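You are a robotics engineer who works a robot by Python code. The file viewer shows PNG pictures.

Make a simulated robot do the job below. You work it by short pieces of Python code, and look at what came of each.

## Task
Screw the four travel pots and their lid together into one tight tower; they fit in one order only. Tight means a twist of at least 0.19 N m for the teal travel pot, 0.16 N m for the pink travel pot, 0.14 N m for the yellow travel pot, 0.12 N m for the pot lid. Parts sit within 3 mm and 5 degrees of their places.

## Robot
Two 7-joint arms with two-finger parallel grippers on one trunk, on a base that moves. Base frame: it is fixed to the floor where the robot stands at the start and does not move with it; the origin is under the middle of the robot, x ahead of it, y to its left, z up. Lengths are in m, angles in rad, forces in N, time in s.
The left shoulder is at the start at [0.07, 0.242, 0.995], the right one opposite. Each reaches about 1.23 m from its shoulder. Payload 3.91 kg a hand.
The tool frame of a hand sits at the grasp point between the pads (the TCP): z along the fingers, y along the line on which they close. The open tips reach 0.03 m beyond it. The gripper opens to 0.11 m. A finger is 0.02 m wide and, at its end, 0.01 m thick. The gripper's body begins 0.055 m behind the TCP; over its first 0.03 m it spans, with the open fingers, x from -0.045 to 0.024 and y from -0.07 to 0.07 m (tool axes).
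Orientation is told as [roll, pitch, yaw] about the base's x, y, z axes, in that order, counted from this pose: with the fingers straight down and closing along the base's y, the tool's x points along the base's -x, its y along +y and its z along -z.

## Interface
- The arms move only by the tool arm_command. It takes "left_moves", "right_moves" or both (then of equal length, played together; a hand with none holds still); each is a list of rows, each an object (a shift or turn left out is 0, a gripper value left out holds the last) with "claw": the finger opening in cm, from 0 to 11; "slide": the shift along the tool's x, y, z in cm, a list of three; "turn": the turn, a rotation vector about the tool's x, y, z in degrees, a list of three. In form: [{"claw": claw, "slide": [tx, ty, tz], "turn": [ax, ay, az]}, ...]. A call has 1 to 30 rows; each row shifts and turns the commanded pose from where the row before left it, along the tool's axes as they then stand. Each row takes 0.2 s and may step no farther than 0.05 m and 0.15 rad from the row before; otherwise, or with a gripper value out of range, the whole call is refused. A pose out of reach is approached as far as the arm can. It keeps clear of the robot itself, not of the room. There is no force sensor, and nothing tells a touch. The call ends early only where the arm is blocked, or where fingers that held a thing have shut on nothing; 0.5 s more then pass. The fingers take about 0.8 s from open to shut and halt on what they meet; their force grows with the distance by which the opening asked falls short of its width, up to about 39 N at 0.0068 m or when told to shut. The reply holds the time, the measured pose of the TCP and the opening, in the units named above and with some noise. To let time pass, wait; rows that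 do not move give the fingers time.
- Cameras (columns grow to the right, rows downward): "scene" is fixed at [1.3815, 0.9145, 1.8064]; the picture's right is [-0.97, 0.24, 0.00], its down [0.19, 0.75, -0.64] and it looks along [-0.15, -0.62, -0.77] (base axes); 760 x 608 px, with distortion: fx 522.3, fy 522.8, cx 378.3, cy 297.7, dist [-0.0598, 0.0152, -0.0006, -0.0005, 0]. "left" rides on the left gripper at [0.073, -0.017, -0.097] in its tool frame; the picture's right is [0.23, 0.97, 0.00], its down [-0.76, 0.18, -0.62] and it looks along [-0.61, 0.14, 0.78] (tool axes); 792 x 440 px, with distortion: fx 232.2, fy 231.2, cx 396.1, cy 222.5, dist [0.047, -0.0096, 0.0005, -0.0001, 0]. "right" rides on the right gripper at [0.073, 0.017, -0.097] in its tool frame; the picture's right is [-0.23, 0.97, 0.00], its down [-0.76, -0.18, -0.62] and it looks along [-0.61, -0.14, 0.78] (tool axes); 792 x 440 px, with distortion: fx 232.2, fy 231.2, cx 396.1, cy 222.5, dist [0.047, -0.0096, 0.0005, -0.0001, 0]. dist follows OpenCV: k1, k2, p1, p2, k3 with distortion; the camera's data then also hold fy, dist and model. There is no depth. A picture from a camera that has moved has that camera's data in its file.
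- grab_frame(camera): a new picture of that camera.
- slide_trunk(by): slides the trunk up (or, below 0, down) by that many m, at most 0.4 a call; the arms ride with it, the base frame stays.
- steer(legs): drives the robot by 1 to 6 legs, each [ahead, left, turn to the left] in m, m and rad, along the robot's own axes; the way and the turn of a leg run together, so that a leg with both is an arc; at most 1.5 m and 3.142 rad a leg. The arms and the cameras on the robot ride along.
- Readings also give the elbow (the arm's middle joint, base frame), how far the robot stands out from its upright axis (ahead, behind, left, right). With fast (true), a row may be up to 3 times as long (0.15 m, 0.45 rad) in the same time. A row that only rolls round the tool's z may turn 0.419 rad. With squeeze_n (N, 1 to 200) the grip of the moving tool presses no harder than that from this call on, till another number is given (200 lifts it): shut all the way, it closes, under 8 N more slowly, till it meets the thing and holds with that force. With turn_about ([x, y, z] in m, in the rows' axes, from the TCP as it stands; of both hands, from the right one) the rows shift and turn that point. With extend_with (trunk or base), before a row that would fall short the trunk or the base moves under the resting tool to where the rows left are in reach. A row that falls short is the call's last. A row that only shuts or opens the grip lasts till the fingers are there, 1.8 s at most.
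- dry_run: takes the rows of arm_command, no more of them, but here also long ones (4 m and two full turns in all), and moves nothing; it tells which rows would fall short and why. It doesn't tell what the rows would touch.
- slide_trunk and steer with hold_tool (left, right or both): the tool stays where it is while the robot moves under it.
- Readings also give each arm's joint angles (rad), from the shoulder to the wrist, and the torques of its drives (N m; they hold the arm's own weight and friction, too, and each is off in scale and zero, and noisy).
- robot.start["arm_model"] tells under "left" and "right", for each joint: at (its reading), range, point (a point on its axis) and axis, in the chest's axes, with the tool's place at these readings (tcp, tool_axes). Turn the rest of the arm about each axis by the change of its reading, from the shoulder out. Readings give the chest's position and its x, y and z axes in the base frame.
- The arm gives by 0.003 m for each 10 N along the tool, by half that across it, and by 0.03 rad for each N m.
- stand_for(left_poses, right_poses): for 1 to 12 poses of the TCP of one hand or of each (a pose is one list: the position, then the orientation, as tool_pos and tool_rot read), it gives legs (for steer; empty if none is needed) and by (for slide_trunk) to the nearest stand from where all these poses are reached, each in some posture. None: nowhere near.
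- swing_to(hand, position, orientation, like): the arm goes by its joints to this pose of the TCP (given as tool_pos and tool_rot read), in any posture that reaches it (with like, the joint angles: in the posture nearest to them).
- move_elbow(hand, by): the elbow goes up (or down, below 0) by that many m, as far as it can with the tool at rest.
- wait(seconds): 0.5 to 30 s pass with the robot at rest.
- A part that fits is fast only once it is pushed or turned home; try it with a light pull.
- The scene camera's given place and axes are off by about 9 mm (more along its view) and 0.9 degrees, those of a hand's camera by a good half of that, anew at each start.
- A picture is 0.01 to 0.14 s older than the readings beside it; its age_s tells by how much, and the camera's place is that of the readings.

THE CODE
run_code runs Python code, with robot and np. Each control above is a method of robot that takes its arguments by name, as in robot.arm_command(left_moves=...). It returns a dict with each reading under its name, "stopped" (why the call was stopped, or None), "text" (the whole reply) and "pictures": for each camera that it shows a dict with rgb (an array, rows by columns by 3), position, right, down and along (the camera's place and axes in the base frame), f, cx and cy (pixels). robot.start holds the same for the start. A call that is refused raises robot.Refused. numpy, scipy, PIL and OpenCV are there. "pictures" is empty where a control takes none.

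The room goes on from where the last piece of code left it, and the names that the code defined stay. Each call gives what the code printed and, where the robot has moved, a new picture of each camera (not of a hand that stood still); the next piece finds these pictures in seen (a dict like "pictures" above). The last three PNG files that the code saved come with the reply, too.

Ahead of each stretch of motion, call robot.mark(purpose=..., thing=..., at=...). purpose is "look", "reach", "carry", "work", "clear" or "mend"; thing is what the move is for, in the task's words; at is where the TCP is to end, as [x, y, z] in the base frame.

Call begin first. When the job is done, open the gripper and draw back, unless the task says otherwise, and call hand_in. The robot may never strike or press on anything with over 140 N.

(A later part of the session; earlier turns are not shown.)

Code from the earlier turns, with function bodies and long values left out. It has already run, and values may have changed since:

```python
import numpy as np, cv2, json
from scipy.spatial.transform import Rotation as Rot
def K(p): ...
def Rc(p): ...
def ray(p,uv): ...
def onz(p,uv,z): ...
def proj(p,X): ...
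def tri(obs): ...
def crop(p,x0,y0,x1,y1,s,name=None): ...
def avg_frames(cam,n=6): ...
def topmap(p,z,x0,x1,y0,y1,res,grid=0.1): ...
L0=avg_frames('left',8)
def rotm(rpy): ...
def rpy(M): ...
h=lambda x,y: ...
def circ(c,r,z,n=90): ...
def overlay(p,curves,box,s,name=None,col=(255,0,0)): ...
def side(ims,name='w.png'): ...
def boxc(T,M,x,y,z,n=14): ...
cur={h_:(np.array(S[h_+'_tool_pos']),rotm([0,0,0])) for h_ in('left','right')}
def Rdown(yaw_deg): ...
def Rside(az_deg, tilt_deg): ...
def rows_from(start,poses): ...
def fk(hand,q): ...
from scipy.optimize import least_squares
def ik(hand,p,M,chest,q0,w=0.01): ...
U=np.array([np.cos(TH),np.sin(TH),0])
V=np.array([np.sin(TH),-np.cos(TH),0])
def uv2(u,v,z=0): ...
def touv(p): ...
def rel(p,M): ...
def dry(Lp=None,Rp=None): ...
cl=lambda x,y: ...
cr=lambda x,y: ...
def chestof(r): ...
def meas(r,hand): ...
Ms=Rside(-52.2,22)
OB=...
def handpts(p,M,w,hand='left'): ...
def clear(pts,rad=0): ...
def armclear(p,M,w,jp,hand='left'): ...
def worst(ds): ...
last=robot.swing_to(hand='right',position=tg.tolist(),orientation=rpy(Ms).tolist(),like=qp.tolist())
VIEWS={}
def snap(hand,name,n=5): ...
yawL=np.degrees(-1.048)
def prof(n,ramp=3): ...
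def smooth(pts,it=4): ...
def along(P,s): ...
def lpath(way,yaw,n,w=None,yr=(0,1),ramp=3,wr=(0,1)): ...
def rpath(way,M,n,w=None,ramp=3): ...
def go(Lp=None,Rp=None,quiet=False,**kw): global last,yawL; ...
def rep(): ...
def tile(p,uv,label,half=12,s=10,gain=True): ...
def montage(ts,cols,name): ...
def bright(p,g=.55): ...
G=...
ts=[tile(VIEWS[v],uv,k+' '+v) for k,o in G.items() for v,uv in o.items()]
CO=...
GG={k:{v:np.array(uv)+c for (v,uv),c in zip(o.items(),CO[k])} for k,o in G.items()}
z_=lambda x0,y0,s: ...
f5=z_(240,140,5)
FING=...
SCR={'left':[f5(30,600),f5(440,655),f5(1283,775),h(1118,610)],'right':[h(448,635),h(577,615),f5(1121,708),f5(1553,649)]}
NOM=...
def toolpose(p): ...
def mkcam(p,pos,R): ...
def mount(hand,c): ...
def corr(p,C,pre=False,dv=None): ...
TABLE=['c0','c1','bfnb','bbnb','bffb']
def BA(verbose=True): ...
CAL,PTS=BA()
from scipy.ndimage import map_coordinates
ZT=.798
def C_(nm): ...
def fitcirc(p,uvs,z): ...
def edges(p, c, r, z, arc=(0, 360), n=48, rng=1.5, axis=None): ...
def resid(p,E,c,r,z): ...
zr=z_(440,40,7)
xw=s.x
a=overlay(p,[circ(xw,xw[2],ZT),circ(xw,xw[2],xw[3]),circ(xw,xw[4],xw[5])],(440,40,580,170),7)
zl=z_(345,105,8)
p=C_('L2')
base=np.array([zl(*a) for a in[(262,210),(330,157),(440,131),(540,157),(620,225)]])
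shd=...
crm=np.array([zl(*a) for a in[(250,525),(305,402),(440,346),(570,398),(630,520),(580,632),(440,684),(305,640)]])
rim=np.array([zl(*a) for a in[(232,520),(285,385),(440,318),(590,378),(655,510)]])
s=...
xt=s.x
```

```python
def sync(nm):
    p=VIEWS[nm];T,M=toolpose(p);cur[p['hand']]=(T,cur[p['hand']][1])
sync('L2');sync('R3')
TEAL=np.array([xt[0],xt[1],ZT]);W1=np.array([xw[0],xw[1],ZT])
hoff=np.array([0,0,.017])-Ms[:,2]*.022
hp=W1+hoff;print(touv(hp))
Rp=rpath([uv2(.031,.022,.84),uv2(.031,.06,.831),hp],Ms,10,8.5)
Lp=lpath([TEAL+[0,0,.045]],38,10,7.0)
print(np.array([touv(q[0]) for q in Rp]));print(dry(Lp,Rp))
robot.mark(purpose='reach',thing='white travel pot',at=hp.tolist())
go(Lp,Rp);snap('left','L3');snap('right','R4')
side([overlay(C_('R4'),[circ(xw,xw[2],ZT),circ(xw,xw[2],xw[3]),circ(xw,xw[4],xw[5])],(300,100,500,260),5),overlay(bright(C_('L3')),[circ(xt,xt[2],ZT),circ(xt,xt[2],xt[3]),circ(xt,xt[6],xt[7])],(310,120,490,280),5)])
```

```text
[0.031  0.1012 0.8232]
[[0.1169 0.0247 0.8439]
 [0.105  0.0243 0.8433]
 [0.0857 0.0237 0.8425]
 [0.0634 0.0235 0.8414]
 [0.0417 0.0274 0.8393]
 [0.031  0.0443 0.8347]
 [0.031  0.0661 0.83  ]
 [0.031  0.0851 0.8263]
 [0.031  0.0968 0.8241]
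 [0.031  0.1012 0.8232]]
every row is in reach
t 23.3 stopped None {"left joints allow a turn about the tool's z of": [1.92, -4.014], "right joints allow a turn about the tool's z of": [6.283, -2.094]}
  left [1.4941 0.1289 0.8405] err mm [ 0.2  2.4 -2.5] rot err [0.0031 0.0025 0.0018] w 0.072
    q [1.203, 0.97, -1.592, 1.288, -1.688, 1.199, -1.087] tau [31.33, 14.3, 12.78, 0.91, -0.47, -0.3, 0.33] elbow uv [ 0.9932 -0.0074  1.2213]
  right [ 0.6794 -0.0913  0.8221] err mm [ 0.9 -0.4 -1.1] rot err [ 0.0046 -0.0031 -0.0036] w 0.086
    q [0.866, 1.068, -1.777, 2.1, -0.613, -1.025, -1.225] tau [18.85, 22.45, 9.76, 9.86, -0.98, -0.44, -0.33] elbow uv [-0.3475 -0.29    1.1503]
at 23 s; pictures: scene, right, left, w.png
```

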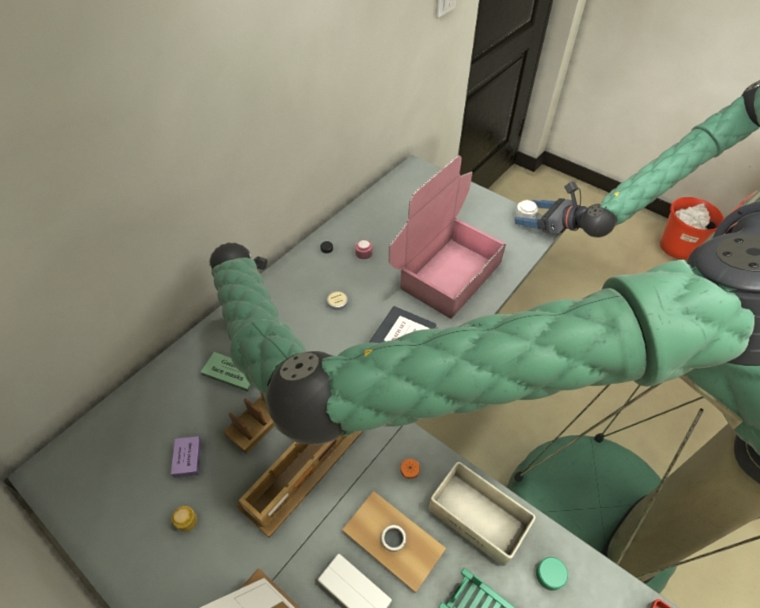

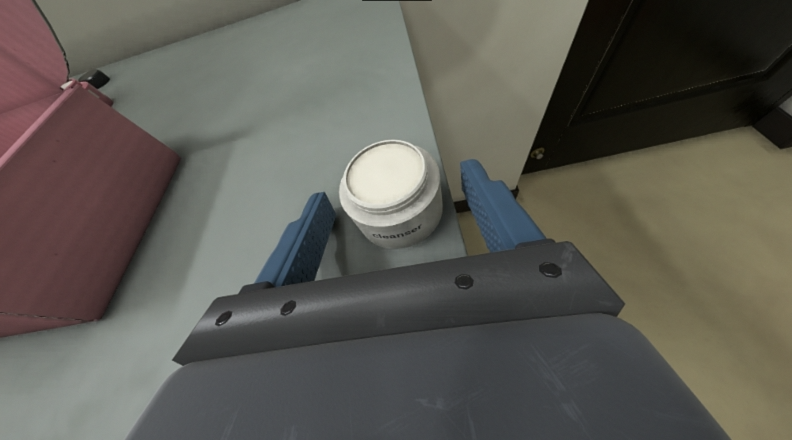

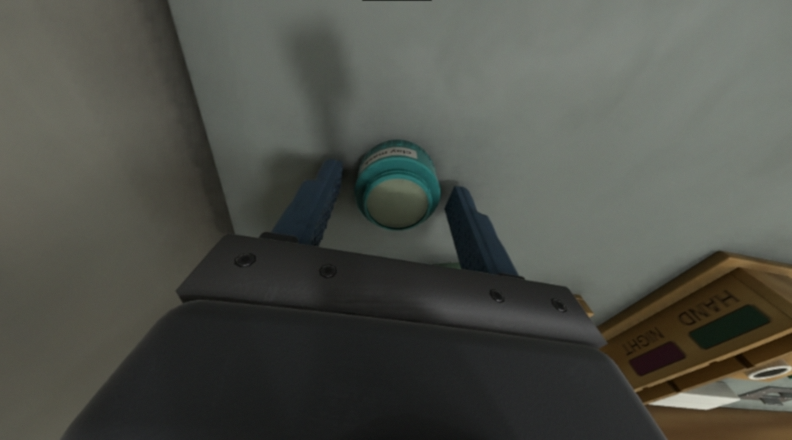

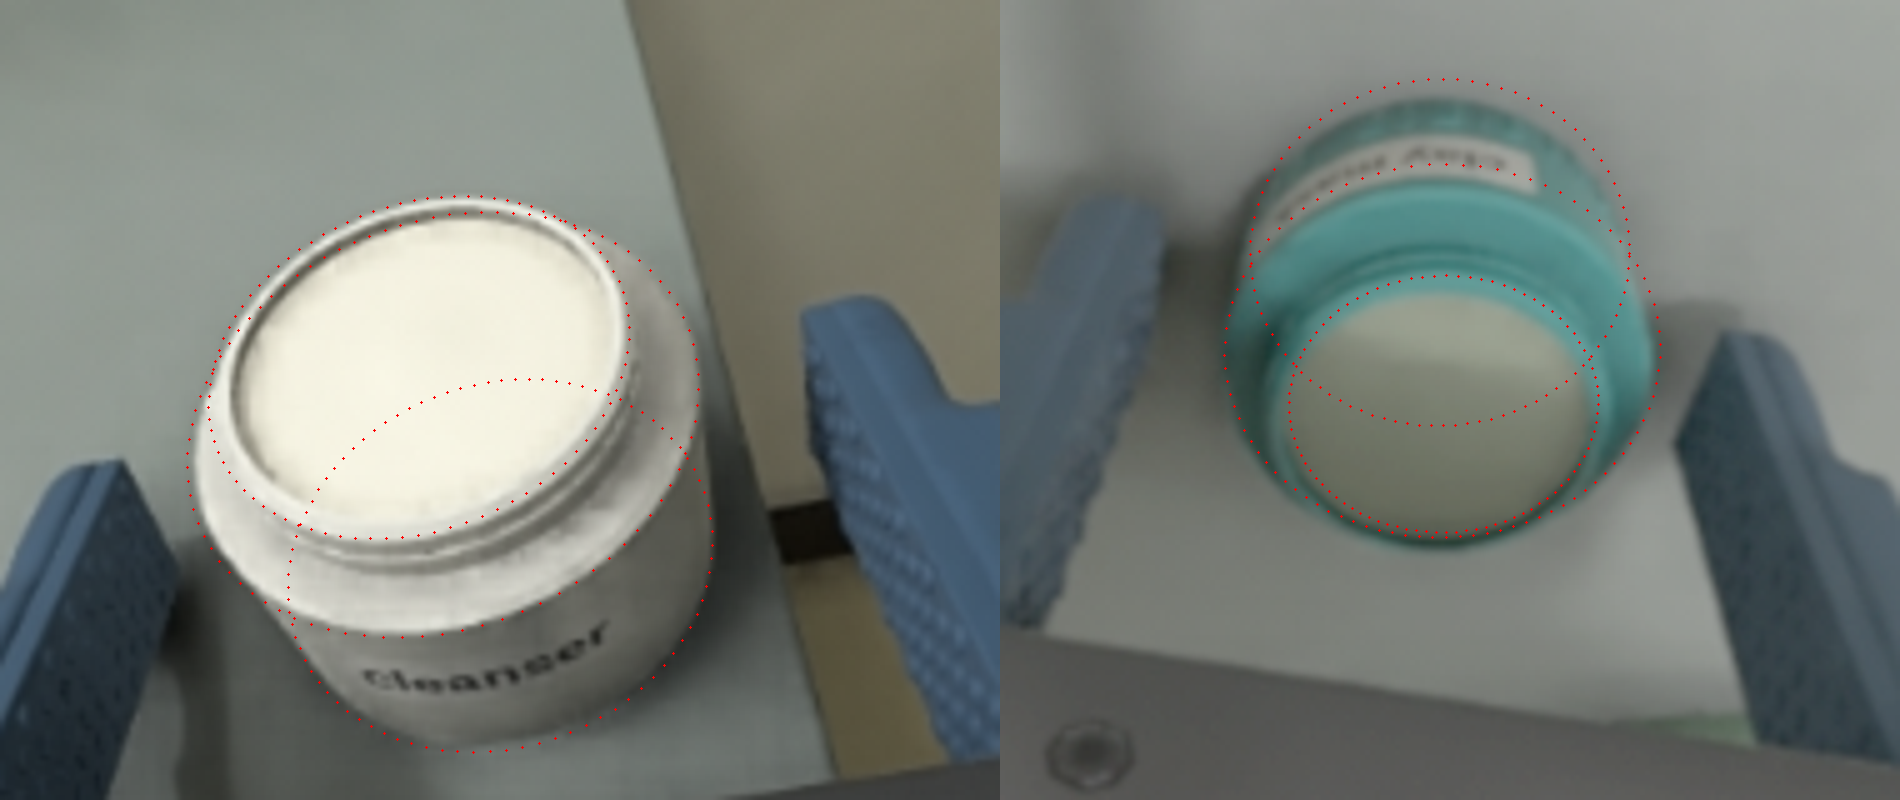

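```python
def tp(p,hand): q=dict(p);q['hand']=hand;return toolpose(q)
for nm,p in(('reply',last['pictures'].get('left')),('L3',VIEWS['L3']),('seen',seen['left']),('new',robot.grab_frame(camera='left')['pictures']['left'])):
    if p is not None:
        T,M=tp(p,'left');print(nm,T,Rot.from_matrix(M@cur['left'][1].T).as_rotvec(),p.get('age_s'),np.abs(p['rgb'][130:240,350:450].astype(float)-VIEWS['L3']['rgb'][130:240,350:450]).mean())
def fitpot(p,c,rings,free_z=False,it=3,rng=(3,1.5,1),prior=None,verbose=True):
    # rings: (r,z,arc); solves x,y (and a common z shift)
    x=np.r_[c[0],c[1],0.]
    for k in range(it):
        Es=[edges(p,x,r_,z+x[2],arc,rng=rng[k]) for r_,z,arc in rings]
        f=lambda y:np.concatenate([resid(p,E,y,r_,z+y[2]) for E,(r_,z,arc) in zip(Es,rings) if len(E)]+[[y[2]/(.01 if free_z else 1e-6)]])
        s=least_squares(f,x,loss='soft_l1',f_scale=.3,x_scale=.001);x=s.x
    if verbose: print('fit',x,'n',[len(E) for E in Es],'med',np.round(np.median(np.abs(s.fun)),2),'bias',[round(float(np.median(resid(p,E,x,r_,z+x[2]))),2) for E,(r_,z,a) in zip(Es,rings) if len(E)])
    return x
zl3=z_(310,120,5)
crm3=np.array([zl3(*a) for a in[(291,420),(335,335),(440,294),(545,335),(591,420),(545,508),(440,540),(335,508)]])
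for z in(.830,.8338,.838):
    print(z,fitcirc(C_('L3'),crm3,z),fitcirc(C_('L2'),crm,z))
shd3=np.array([zl3(*a) for a in[(228,350),(280,245),(360,195),(445,180),(540,200),(620,275),(655,370)]])
base3=np.array([zl3(*a) for a in[(310,150),(370,112),(440,98),(520,113),(580,160)]])
print(fitcirc(C_('L3'),shd3,.8255),fitcirc(C_('L3'),base3,.798))
```

```text
L3 [1.4958 0.1275 0.8426] [0.0043 0.0034 0.0012] 0.045 0.0
seen [1.4958 0.1275 0.8426] [0.0043 0.0034 0.0012] 0.045 0.6800909090909091
new [1.4958 0.1275 0.8426] [0.0043 0.0034 0.0012] 0.045 4.14569696969697
0.83 (array([1.4971, 0.13  , 0.0179]), np.float64(0.0003886682365700604)) (array([1.4952, 0.1278, 0.0182]), np.float64(0.0006056115070114214))
0.8338 (array([1.4955, 0.1279, 0.0173]), np.float64(0.00037586505190176367)) (array([1.494 , 0.1263, 0.0178]), np.float64(0.0005918280101131594))
0.838 (array([1.4937, 0.1256, 0.0167]), np.float64(0.00036171416362941813)) (array([1.4928, 0.1246, 0.0173]), np.float64(0.0005765936188875768))
(array([1.4948, 0.1271, 0.0257]), np.float64(0.0006340798278956887)) (array([1.4942, 0.127 , 0.0245]), np.float64(0.0001515797450486918))
at 23 s; pictures: none, as the robot has not moved
```

```python
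robot.mark(purpose='reach',thing='white travel pot',at=cur['right'][0].tolist())
go(Rp=[cur['right']+(0.,)],squeeze_n=32,quiet=True)
robot.mark(purpose='reach',thing='teal travel pot',at=cur['left'][0].tolist())
go(Lp=[cur['left']+(0.,)],squeeze_n=12)
snap('left','L4');snap('right','R5')
for nm in('L4','R5'):
    T,M=toolpose(VIEWS[nm]);h_=VIEWS[nm]['hand'];print(nm,T-cur[h_][0],Rot.from_matrix(M@cur[h_][1].T).as_rotvec())
side([overlay(C_('R5'),[circ(xw,xw[2],ZT),circ(xw,xw[2],xw[3]),circ(xw,xw[4],xw[5])],(300,100,500,260),5),overlay(bright(C_('L4')),[circ(xt,xt[2],ZT),circ(xt,xt[2],xt[3]),circ(xt,xt[6],xt[7])],(310,120,490,280),5)])
```

```text
t 26.4 stopped None {"left joints allow a turn about the tool's z of": [1.92, -4.014]}
  left [1.4943 0.1287 0.8406] err mm [ 0.4  2.2 -2.4] rot err [0.0047 0.0037 0.0018] w 0.0507
    q [1.203, 0.969, -1.592, 1.286, -1.688, 1.201, -1.087] tau [31.62, 14.17, 12.97, 0.55, -0.37, -0.09, 0.29] elbow uv [ 0.9911 -0.0092  1.2236]
  right [ 0.6795 -0.0915  0.8224] err mm [ 1.  -0.6 -0.8] rot err [-0.0012 -0.0004 -0.0035] w 0.0573
    q [0.867, 1.066, -1.777, 2.1, -0.609, -1.028, -1.23] tau [17.67, 22.72, 9.26, 10.41, -0.93, -0.29, -0.3] elbow uv [-0.3485 -0.2896  1.1471]
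L4 [ 0.0019  0.0008 -0.0002] [0.0059 0.0037 0.0011]
R5 [ 0.0002 -0.0015 -0.0001] [ 0.001   0.0004 -0.0027]
at 26 s; pictures: scene, right, left, w.png
```

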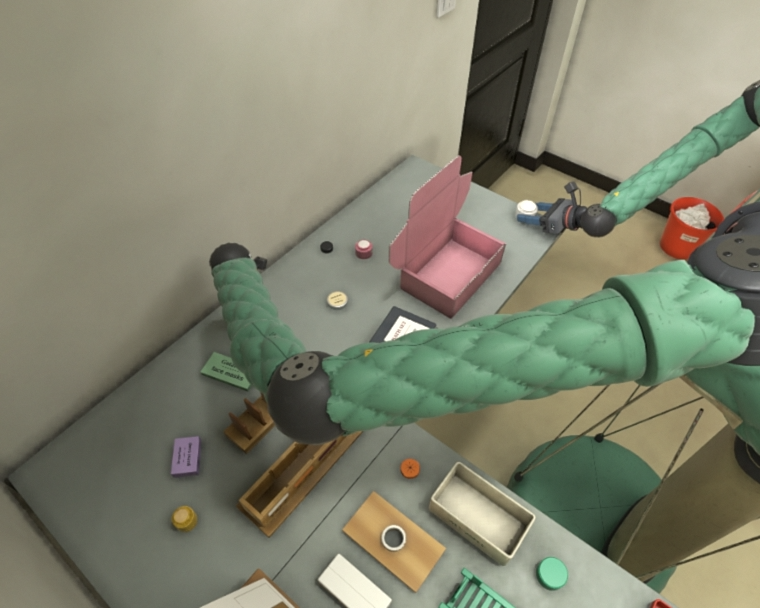

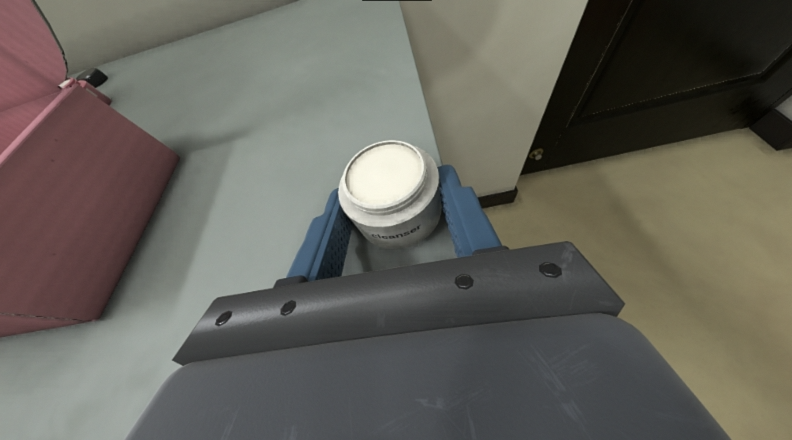

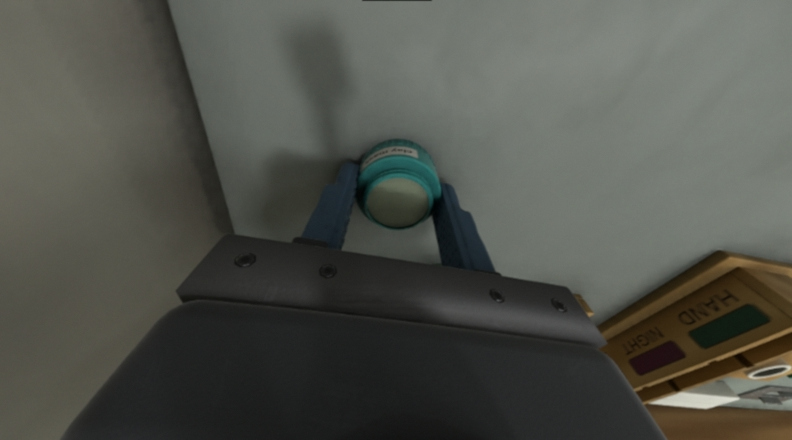

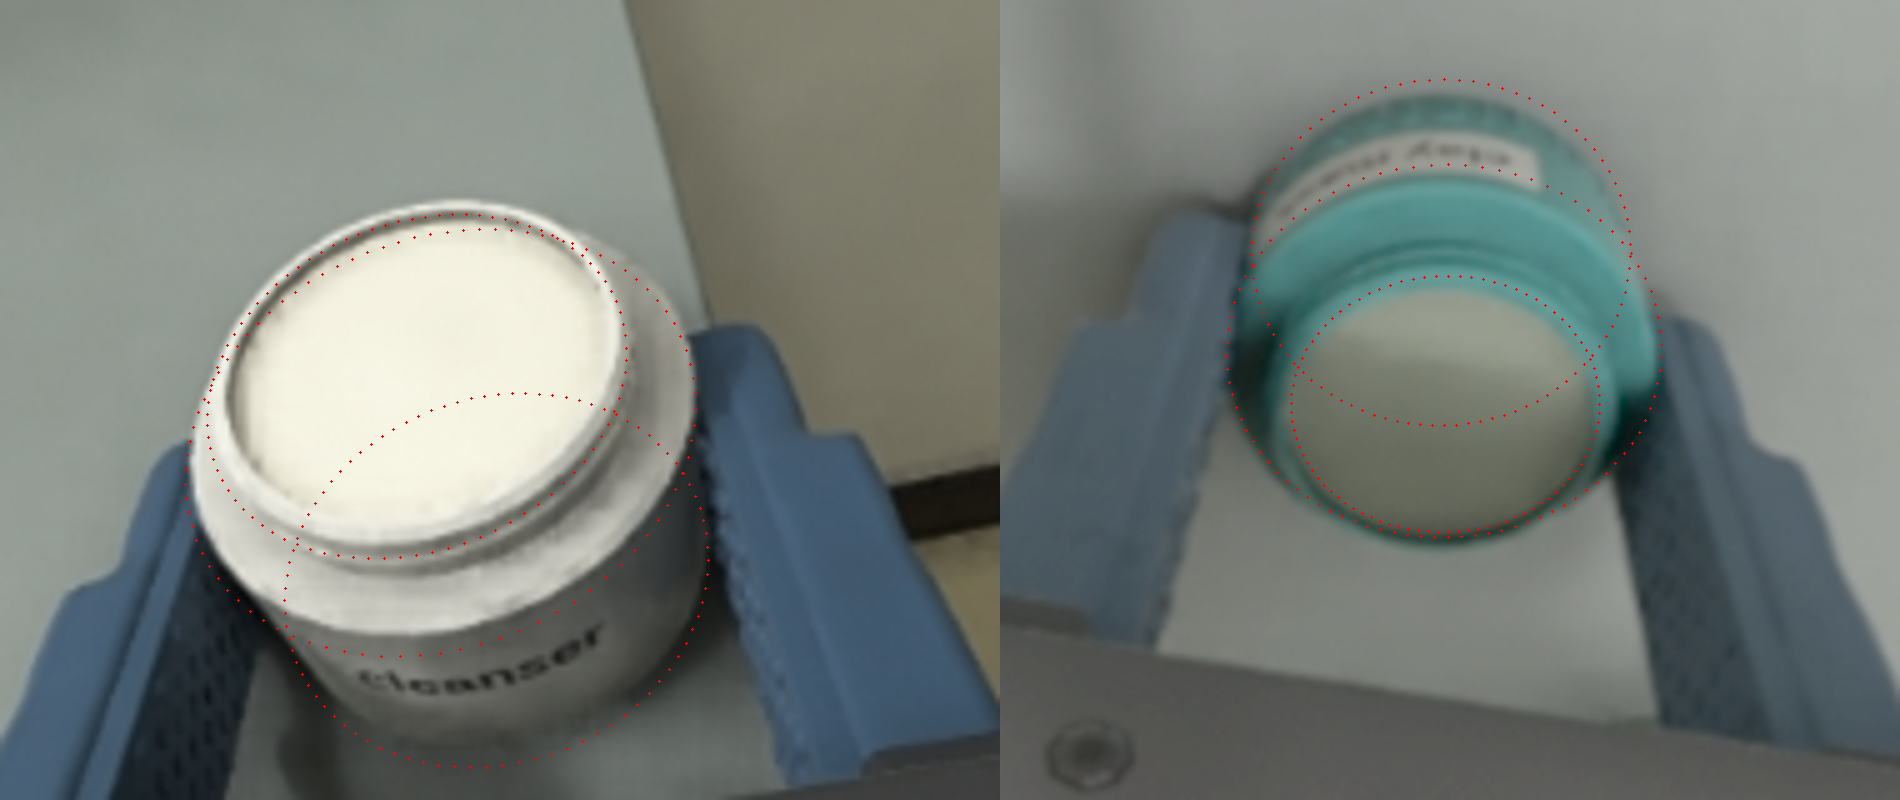

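```python
for k in OB:
    b_=[list(a) for a in OB[k]];b_[2][1]+=.008;OB[k]=b_
def simL(Lp,w=.07,show=True):
    ch=chestof(last);q=np.array(last['left_joint angles']);ds=[]
    for P_ in Lp:
        q,e,pts=ik('left',np.array(P_[0]),P_[1],ch,q);ds.append(armclear(np.array(P_[0]),P_[1],w,pts))
    rw=rows_from(cur['left'],Lp)
    print('end q',q,'elbow',touv(pts[3]),worst(ds),'max step',round(max(np.linalg.norm(a['slide']) for a in rw),2),round(max(np.linalg.norm(a['turn']) for a in rw),2))
    return q
WP=uv2(.095,.078,ZT)
Lp=lpath([uv2(.805,.425,.97),uv2(.73,.09,1.01),uv2(.45,.05,1.0),uv2(.11,.075,.99),WP+[0,0,.115]],190,30,yr=(.05,1))
simL(Lp)
p0=cur['right'][0];hp=WP+hoff-[0,0,.0005]
Rp=rpath([p0+[0,0,.012],hp+[0,0,.012],hp],Ms,12)
print(dry(Lp,Rp))
```

```text
end q [ 1.1892  0.1522 -1.6296  1.7333 -1.9619  1.5224  2.8246] elbow [0.5916 0.1276 1.1412] {'lid': 0.041, 'flaps': 0.077, 'box': 0.091, 'printer': 0.067, 'wall': 0.063, 'rack': 0.086, 'card': 0.075} max step 4.0 5.88
every row is in reach
at 26 s; pictures: scene
```

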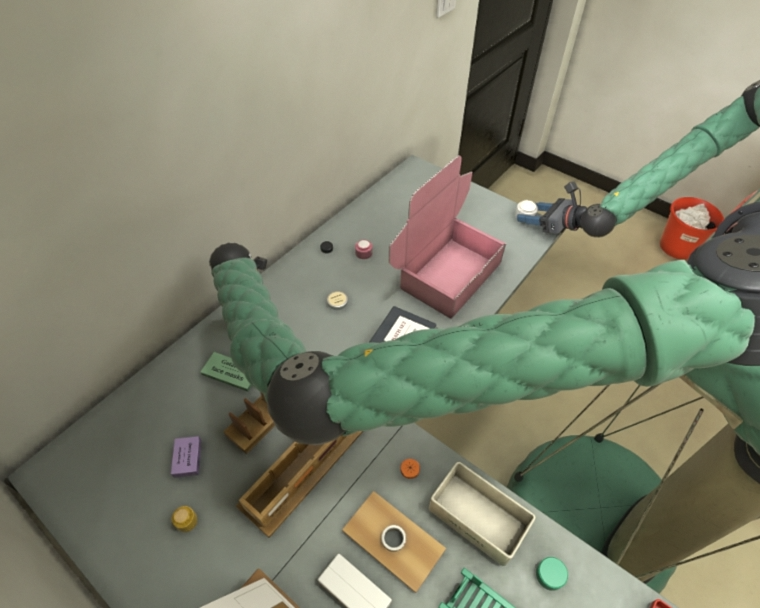

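```python
robot.mark(purpose='carry',thing='teal travel pot',at=Lp[-1][0].tolist())
go(Lp,Rp);snap('left','L5');snap('right','R6')
def errs(*nms):
    for nm in nms:
        T,M=toolpose(VIEWS[nm]);h_=VIEWS[nm]['hand'];print(nm,T-cur[h_][0],Rot.from_matrix(M@cur[h_][1].T).as_rotvec())
errs('L5','R6')
side([crop(VIEWS['R6'],270,0,500,260,4),crop(bright(VIEWS['L5'],.7),290,90,520,280,4)])
sc2=avg_frames('scene',4);sc2['hand']='scene';VIEWS['sc2']=sc2;crop(sc2,480,130,640,270,7,'s.png')
```

```text
t 33.4 stopped None {"left joints allow a turn about the tool's z of": [5.934, -0.524], "right joints allow a turn about the tool's z of": [6.283, -2.094]}
  left [ 0.7152 -0.0316  0.9095] err mm [ 0.3  1.8 -3.5] rot err [ 0.0059  0.001  -0.0059] w 0.0507
    q [1.093, 0.166, -1.525, 1.759, -2.046, 1.62, 2.789] tau [32.5, -2.12, 13.25, 6.64, -0.42, -0.24, 0.24] elbow uv [0.5986 0.104  1.0959]
  right [ 0.7029 -0.017   0.822 ] err mm [ 0.5  0.3 -0.7] rot err [ 0.0016 -0.0007 -0.0018] w 0.0573
    q [0.817, 0.995, -1.799, 2.176, -0.628, -1.183, -1.286] tau [18.09, 22.91, 7.69, 11.35, -0.69, -0.13, -0.38] elbow uv [-0.3295 -0.2725  1.1167]
L5 [ 0.0004  0.0008 -0.0016] [ 0.0044  0.001  -0.0043]
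R6 [-0.0002 -0.0005  0.    ] [ 0.0015 -0.0007 -0.0016]
at 33 s; pictures: scene, right, left, w.png, s.png
```

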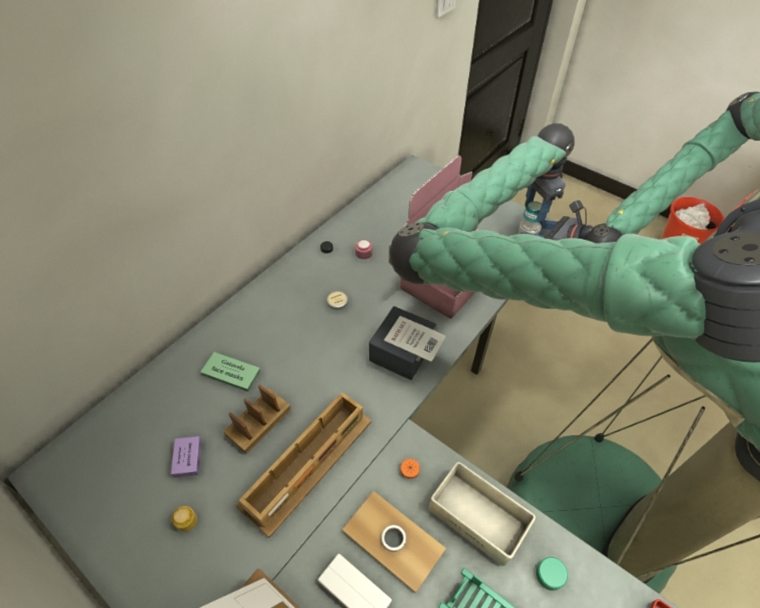

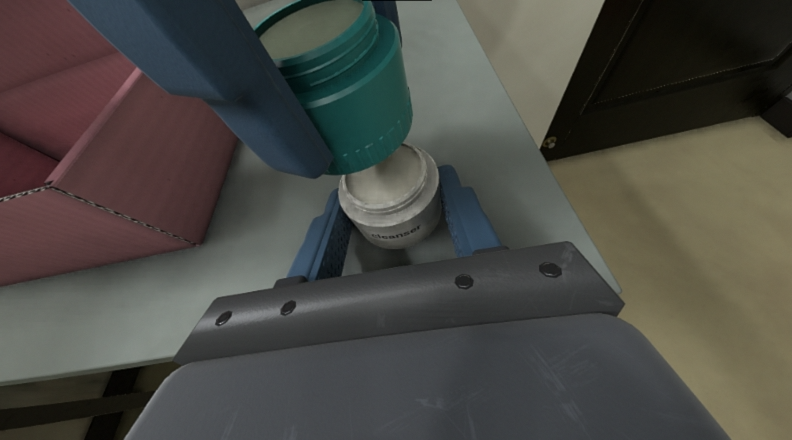

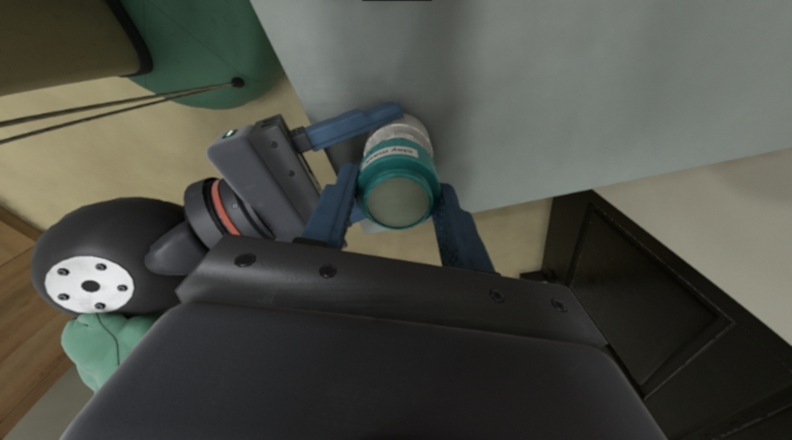

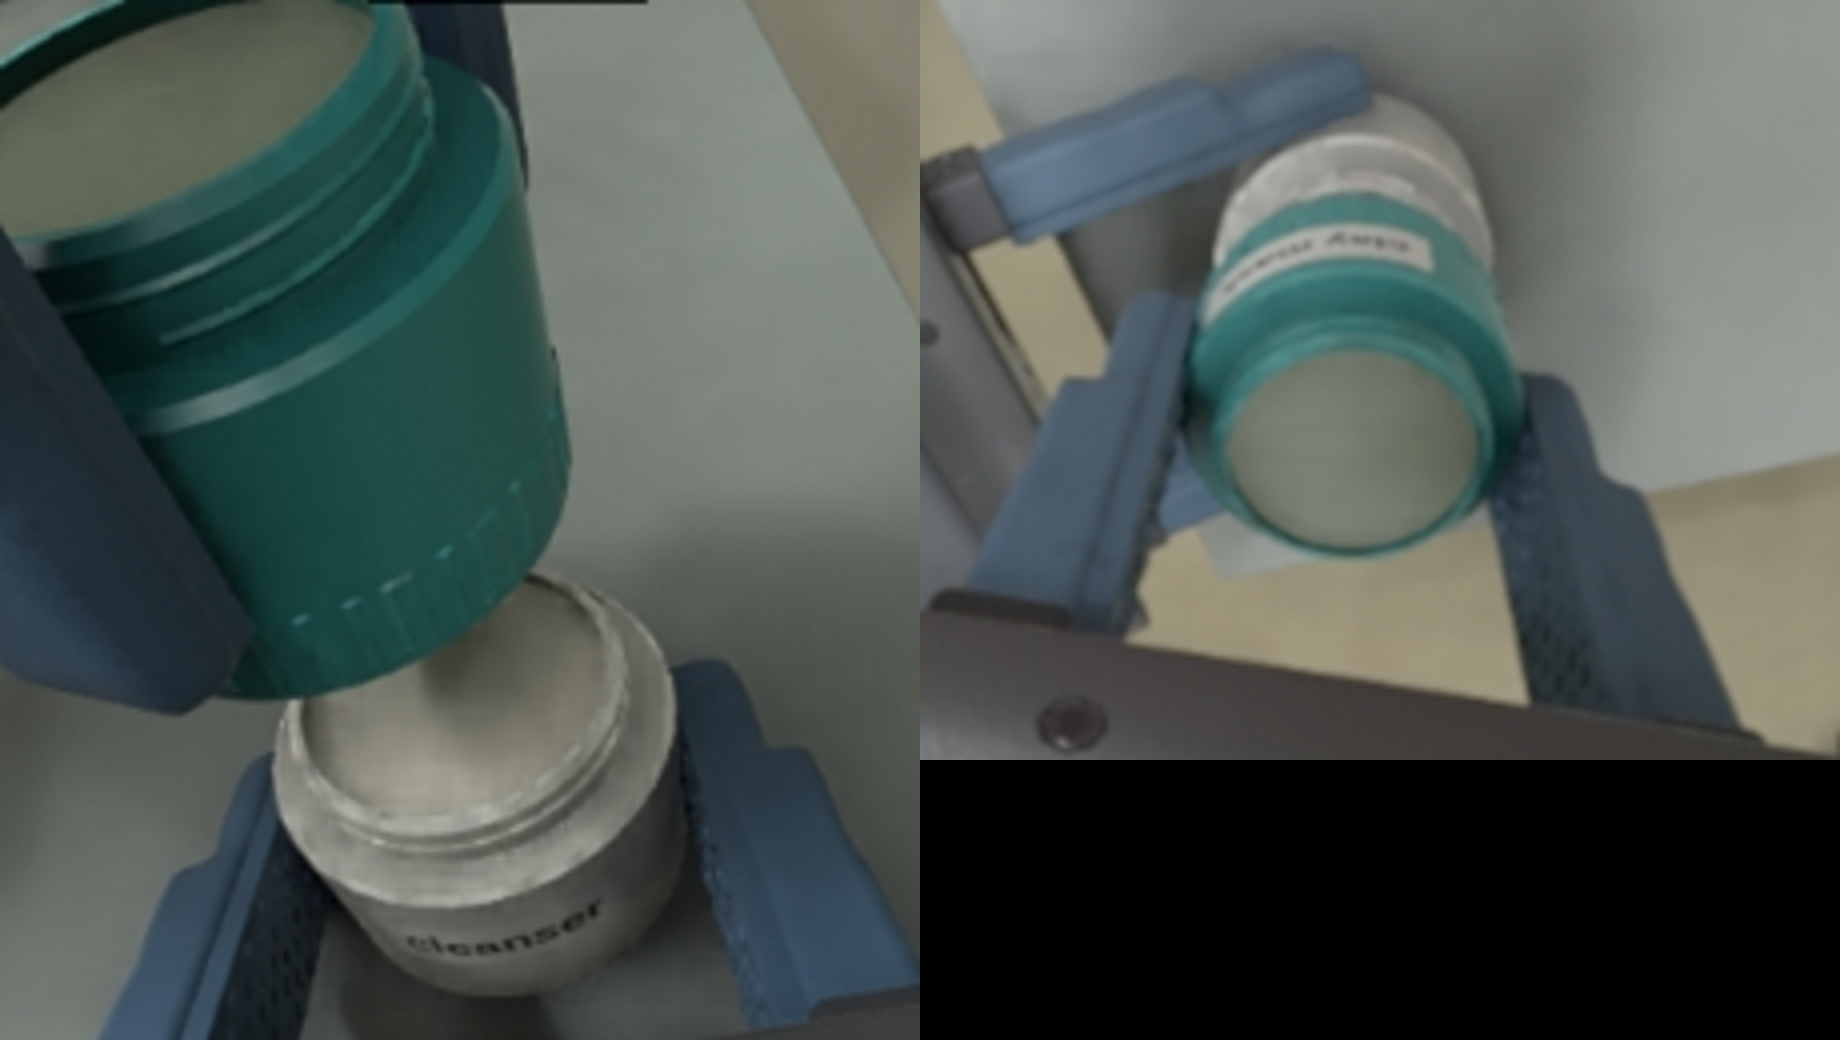

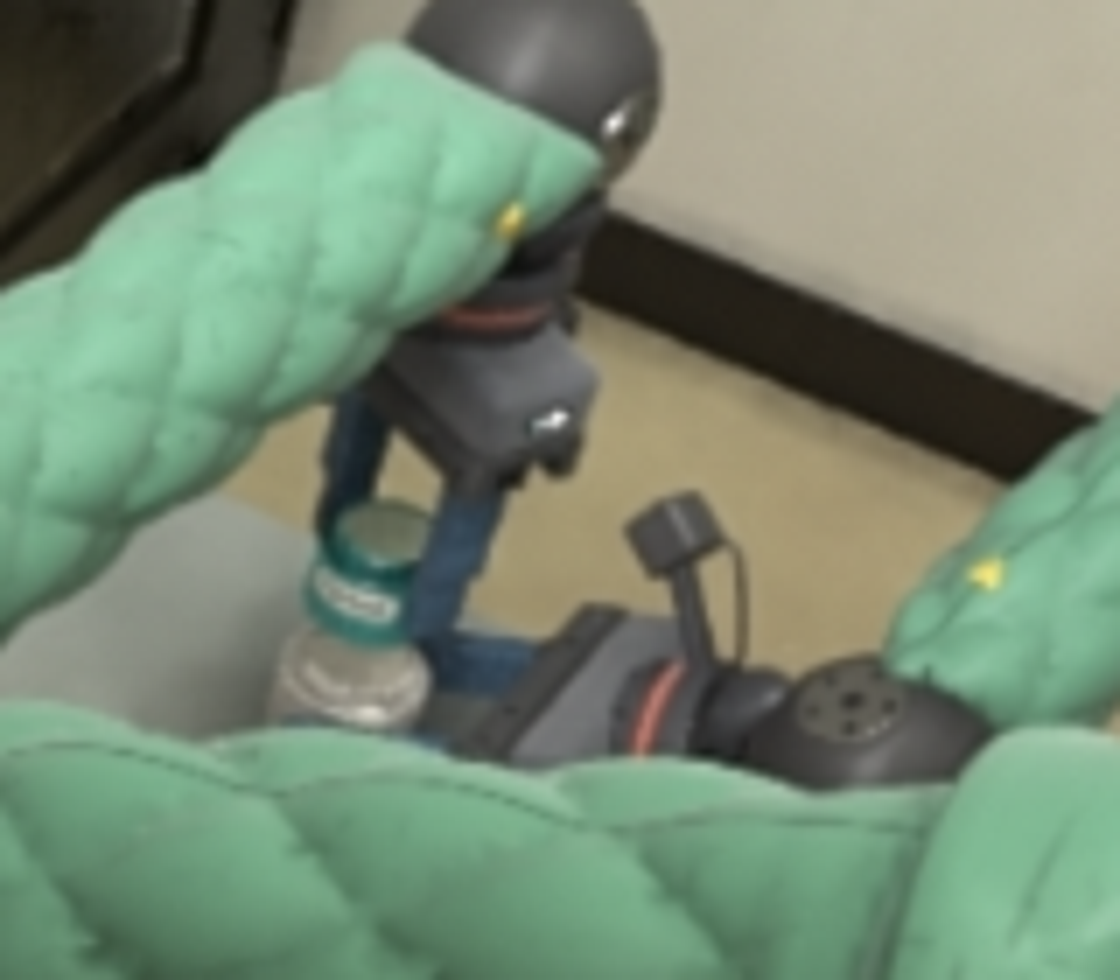

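```python
def fitR(p,pts,R,z0,c0=None):
    c0=WP if c0 is None else c0
    s=least_squares(lambda x:resid(p,pts,x,R,x[2]),np.r_[c0[:2],z0],x_scale=.001);return s.x,np.abs(s.fun).max().round(2)
zr=z_(270,0,4);zl=z_(290,90,4);A=lambda f,L,dx=0:np.array([f(a[0]-dx,a[1]) for a in L])
pr=C_('R6');pl=C_('L5')
tb=A(zr,[(225,695),(280,698),(340,689),(420,659),(490,614),(540,556),(566,492),(571,455)])
tc=A(zr,[(135,435),(200,424),(300,386),(400,318),(470,243),(510,170),(510,118)])
ws=A(zr,[(273,765),(290,835),(345,887),(440,908),(540,884),(620,822),(668,750),(676,700),(655,640),(610,597)])
wb=A(zr,[(400,955),(450,987),(510,997),(580,980),(640,935),(680,865)])
for n,pts,R_,z in(('teal base',tb,.0257,.868),('teal sh',tc,.0257,.895),('white sh',ws,.029,.829),('white base',wb,.029,.798)):
    x,e=fitR(pr,pts,R_,z);print('R',n,touv(x),e)
lws=A(zl,[(1213,260),(1235,192),(1290,149),(1360,133),(1430,153),(1478,205),(1493,260)],920)
ltb=A(zl,[(1250,235),(1295,205),(1355,192),(1420,203),(1465,235)],920)
x=fitpot(pl,WP,[(.029,.829,(-80,80))]);print('L white',touv(x))
x=fitpot(pl,WP,[(.0173,.9026,(0,360))]);print('L teal cream',touv(x))
x=fitpot(pl,WP,[(.0257,.8945,(-100,100)),(.0257,.8668,(-50,50))]);print('L teal body',touv(x))
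print('TCP',touv(toolpose(VIEWS['L5'])[0]))
xa=fitpot(pr,WP,[(.029,.829,(-130,130)),(.029,.798,(-50,50))],free_z=True);print('R white',touv(xa))
xb=fitpot(pr,WP,[(.0257,.8668,(-30,60)),(.0257,.8945,(-20,60))],free_z=True,rng=(5,2.5,1.5));print('R teal',touv(xb))
T,M=toolpose(VIEWS['L5']);cs=[]
for sy in(-1,1): cs+=boxc(T,M,(-.0095,.0095),(sy*.0254,)*2,(-.0,.03),12)
side([overlay(bright(pr,.7),[circ(xa,.029,.829+xa[2]),circ(xa,.029,.798+xa[2]),circ(xb,.0257,.8668+xb[2]),circ(xb,.0257,.8945+xb[2])]+cs,(230,0,480,260),5)])
```

```text
R teal base [0.1    0.0803 0.867 ] 0.46
R teal sh [0.1002 0.0795 0.8947] 1.03
R white sh [0.095  0.0795 0.8294] 1.16
R white base [0.0953 0.0834 0.7887] 0.49
fit [ 0.7147 -0.0347  0.    ] n [21] med 0.32 bias [-0.06]
L white [0.0941 0.0789 0.    ]
fit [ 0.7164 -0.0324  0.    ] n [42] med 0.16 bias [-0.06]
L teal cream [0.0968 0.0782 0.    ]
fit [ 0.7152 -0.0334 -0.    ] n [38, 8] med 0.38 bias [0.13, -0.65]
L teal body [ 0.0953  0.0782 -0.    ]
TCP [0.0958 0.0776 0.9114]
fit [ 0.7157 -0.0346  0.0002] n [45, 42] med 0.09 bias [-0.04, 0.04]
R white [0.095  0.0794 0.0002]
fit [ 0.7143 -0.0354  0.0004] n [32, 34] med 0.61 bias [0.05, 0.08]
R teal [0.0934 0.0792 0.0004]
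at 33 s; pictures: w.png
```

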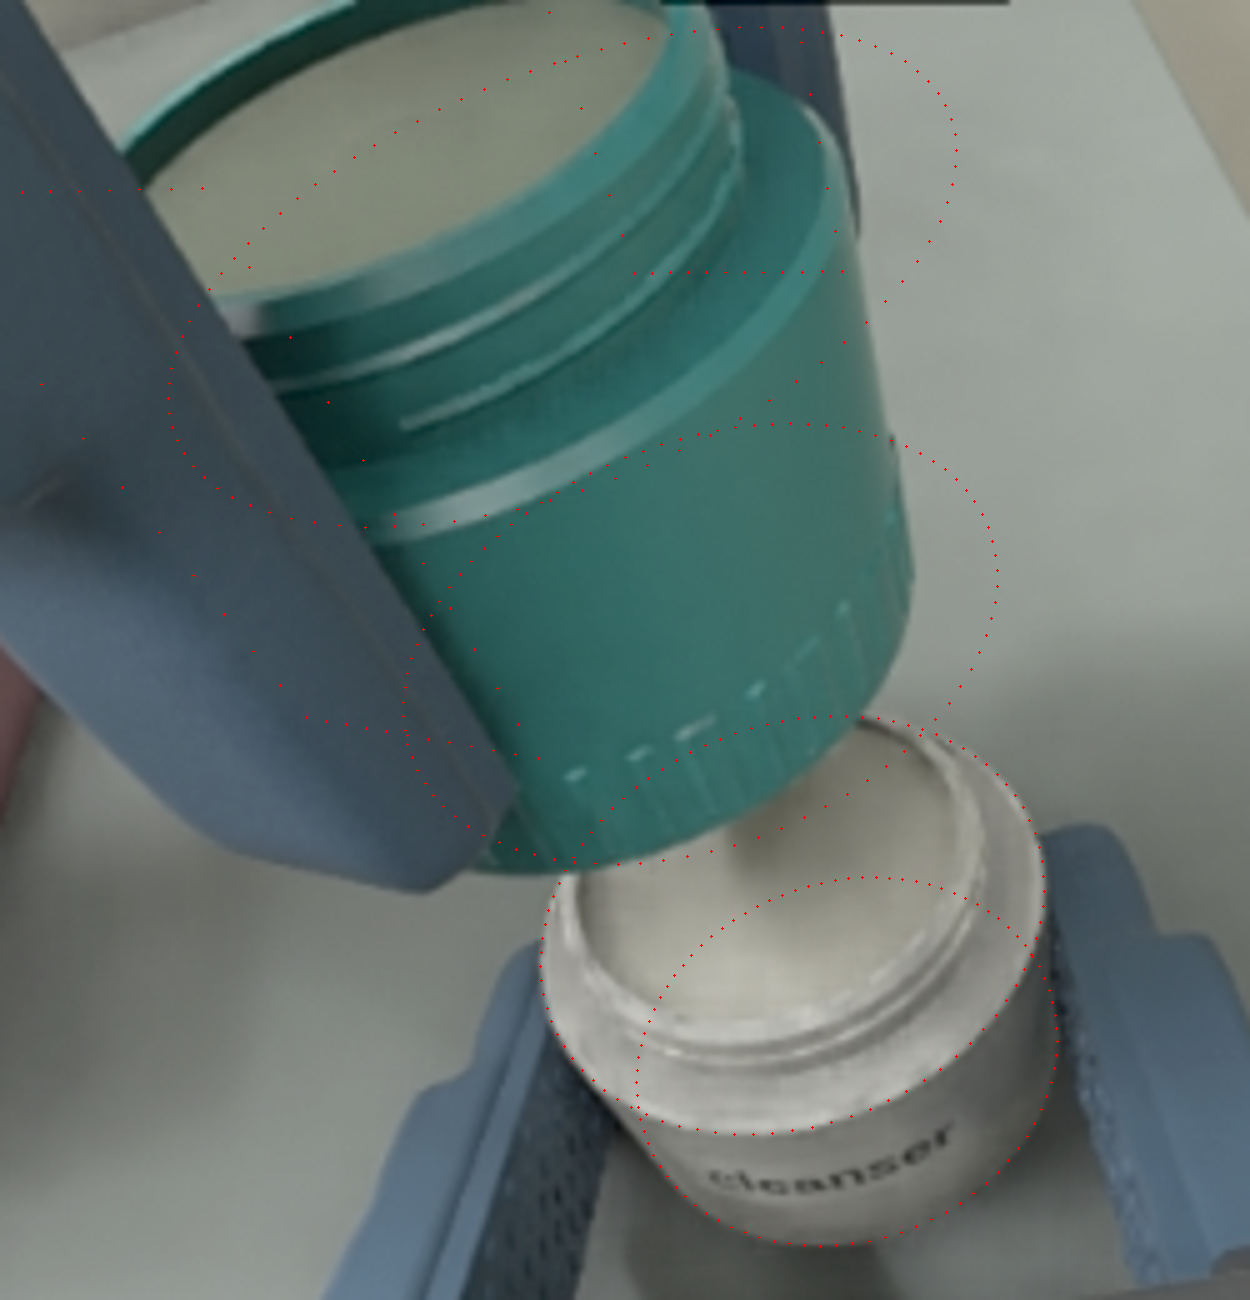

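```python
Tr,Mr=toolpose(VIEWS['R6']);s_=CAL['scr']
cs=[Tr+np.array([[s_[0],y,s_[1]] for y in(-s_[3],-s_[2],s_[2],s_[3])])@Mr.T]
for sy in(-1,1): cs+=boxc(Tr,Mr,(-.0095,.0095),(sy*.0287,)*2,(-.03,.03),12)
cw=uv2(.095,.0794);ct=uv2(.0968,.0782)
cs+=[circ(cw,.029,.829),circ(cw,.029,.798),circ(ct,.0173,.9026),circ(ct,.0257,.8947),circ(ct,.0257,.867)]
overlay(bright(pl,.7),cs,(260,90,470,250),8,'w.png')
print(robot.grab_frame(camera='left')['pictures']['left']['position'],VIEWS['L5']['position'],seen['left']['position'])
```

```text
[ 0.7844 -0.0039  1.0085] [ 0.7844 -0.0039  1.0085] [ 0.7844 -0.0039  1.0085]
at 33 s; pictures: w.png
```

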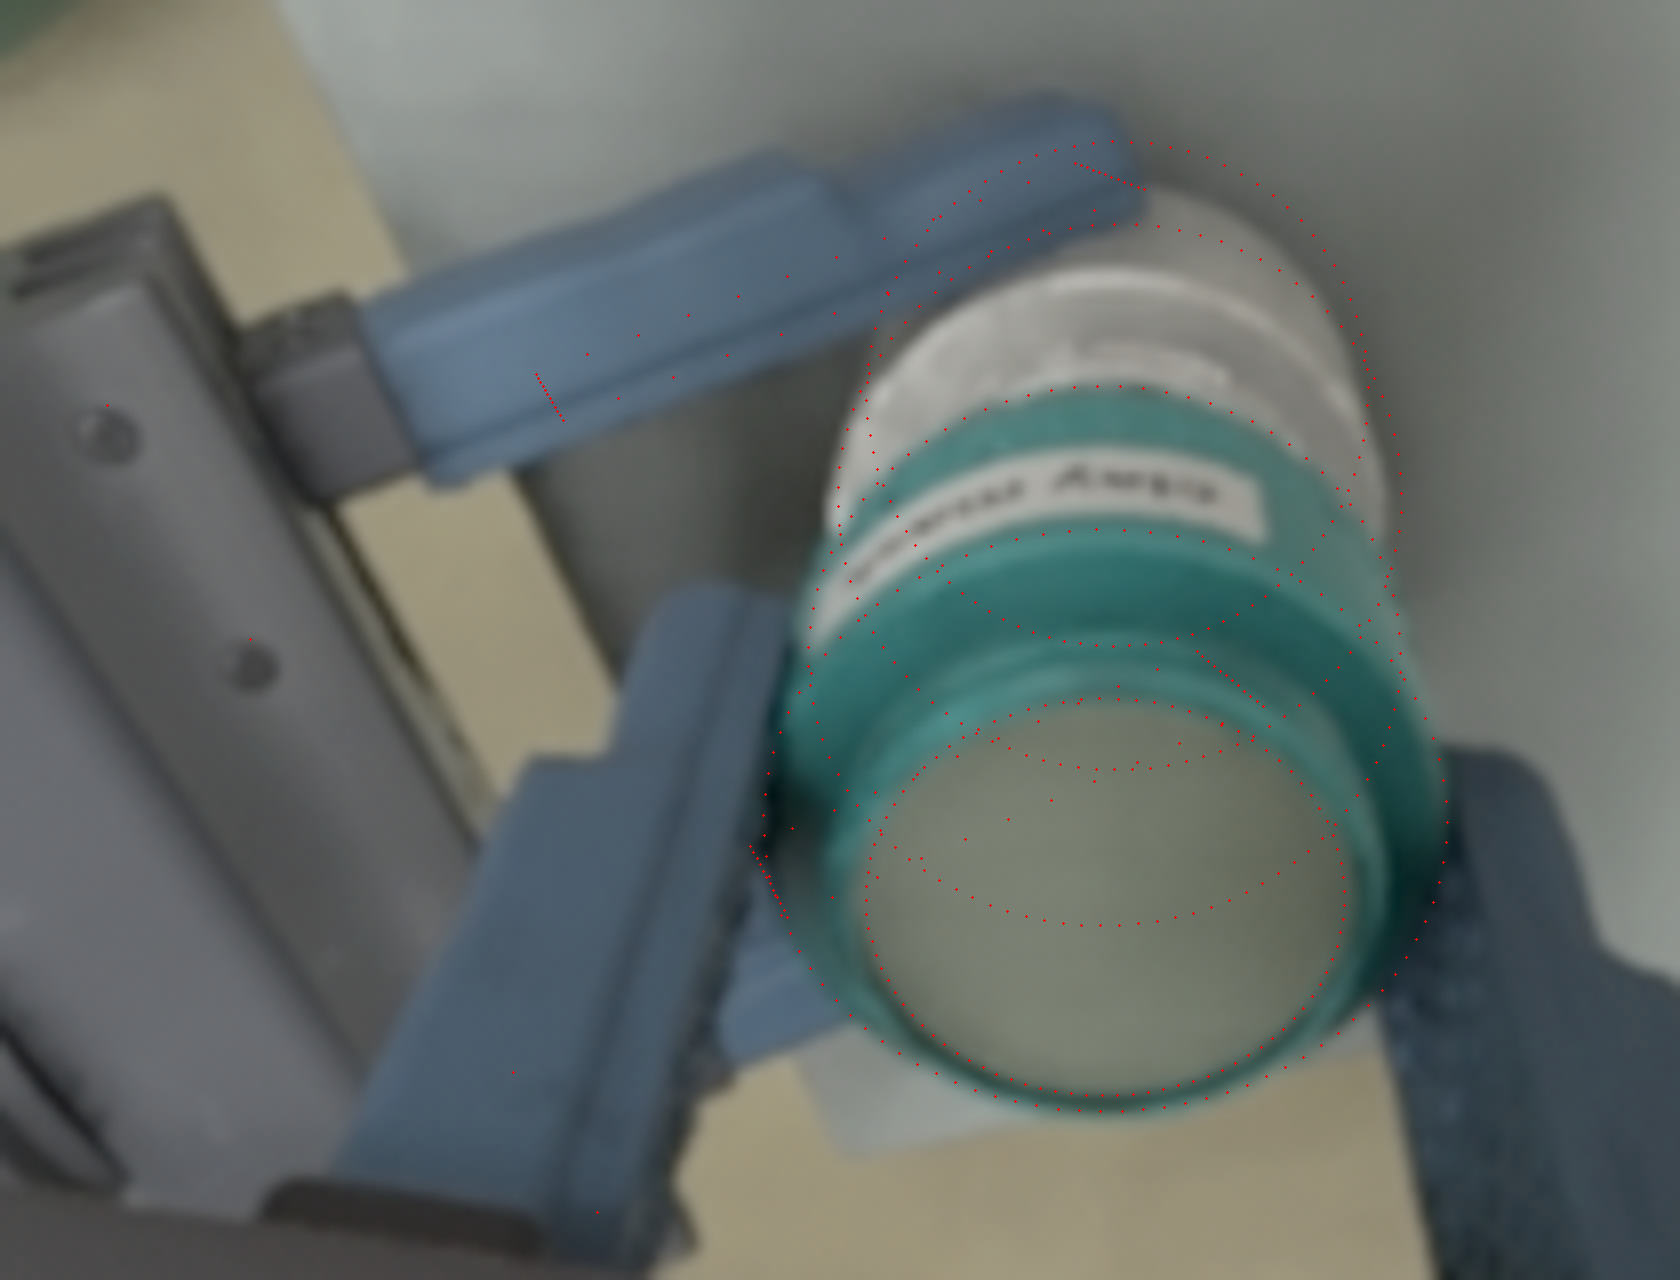

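```python
def fitxy(p,sets):
    s=least_squares(lambda x:np.concatenate([resid(p,pts,x,R_,z) for pts,R_,z in sets]),onz(p,tuple(sets[0][0].mean(0)),sets[0][2])[:2],x_scale=.001);return np.r_[s.x,0],np.abs(s.fun).max().round(2)
s=least_squares(lambda x:resid(pl,lws,x,.029,.829),WP[:2],x_scale=.001);print('L white',touv([*s.x,0]),np.round(s.fun,1))
d=-.0052*U-.0006*V
p0=cur['left'][0];Lp=lpath([p0+d+[0,0,-.010],p0+d+[0,0,-.025]],yawL,5,ramp=2)
robot.mark(purpose='carry',thing='teal travel pot',at=Lp[-1][0].tolist())
go(Lp);snap('left','L6');snap('right','R7');errs('L6','R7')
RC=C_('R6')   # fixed camera frame for the holding hand
def Rv(nm): q=dict(RC);q['rgb']=VIEWS[nm]['rgb'];return q
CW=uv2(.095,.0794)
overlay(bright(Rv('R7'),.7),[circ(CW,.029,.8292),circ(CW,.0257,.842),circ(CW,.0257,.8697)],(270,40,480,260),6,'w.png')
```

```text
L white [0.0918 0.0772 0.    ] [-0.3 -0.5  0.5  0.2 -0.2 -0.1 -0.2]
t 34.8 stopped None {"left joints allow a turn about the tool's z of": [5.934, -0.524]}
  left [ 0.7121 -0.0344  0.8852] err mm [ 1.7  1.7 -2.8] rot err [ 0.0059  0.001  -0.0059] w 0.0507
    q [1.072, 0.155, -1.543, 1.726, -2.07, 1.593, 2.777] tau [31.76, -1.73, 12.87, 6.74, -0.46, -0.2, 0.29] elbow uv [0.5957 0.0984 1.0849]
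  right [ 0.7029 -0.017   0.822 ] err mm [ 0.5  0.3 -0.7] rot err [ 0.002  -0.0013  0.    ] w 0.0573
    q [0.817, 0.995, -1.799, 2.176, -0.628, -1.183, -1.286] tau [16.23, 20.92, 8.34, 11.17, -0.48, -0.15, -0.05] elbow uv [-0.3295 -0.2725  1.1167]
L6 [ 0.0003  0.0019 -0.0017] [ 0.0042 -0.0004 -0.0043]
R7 [-0.0003 -0.0005  0.    ] [ 0.0015 -0.0008 -0.0015]
at 35 s; pictures: scene, left, w.png
```

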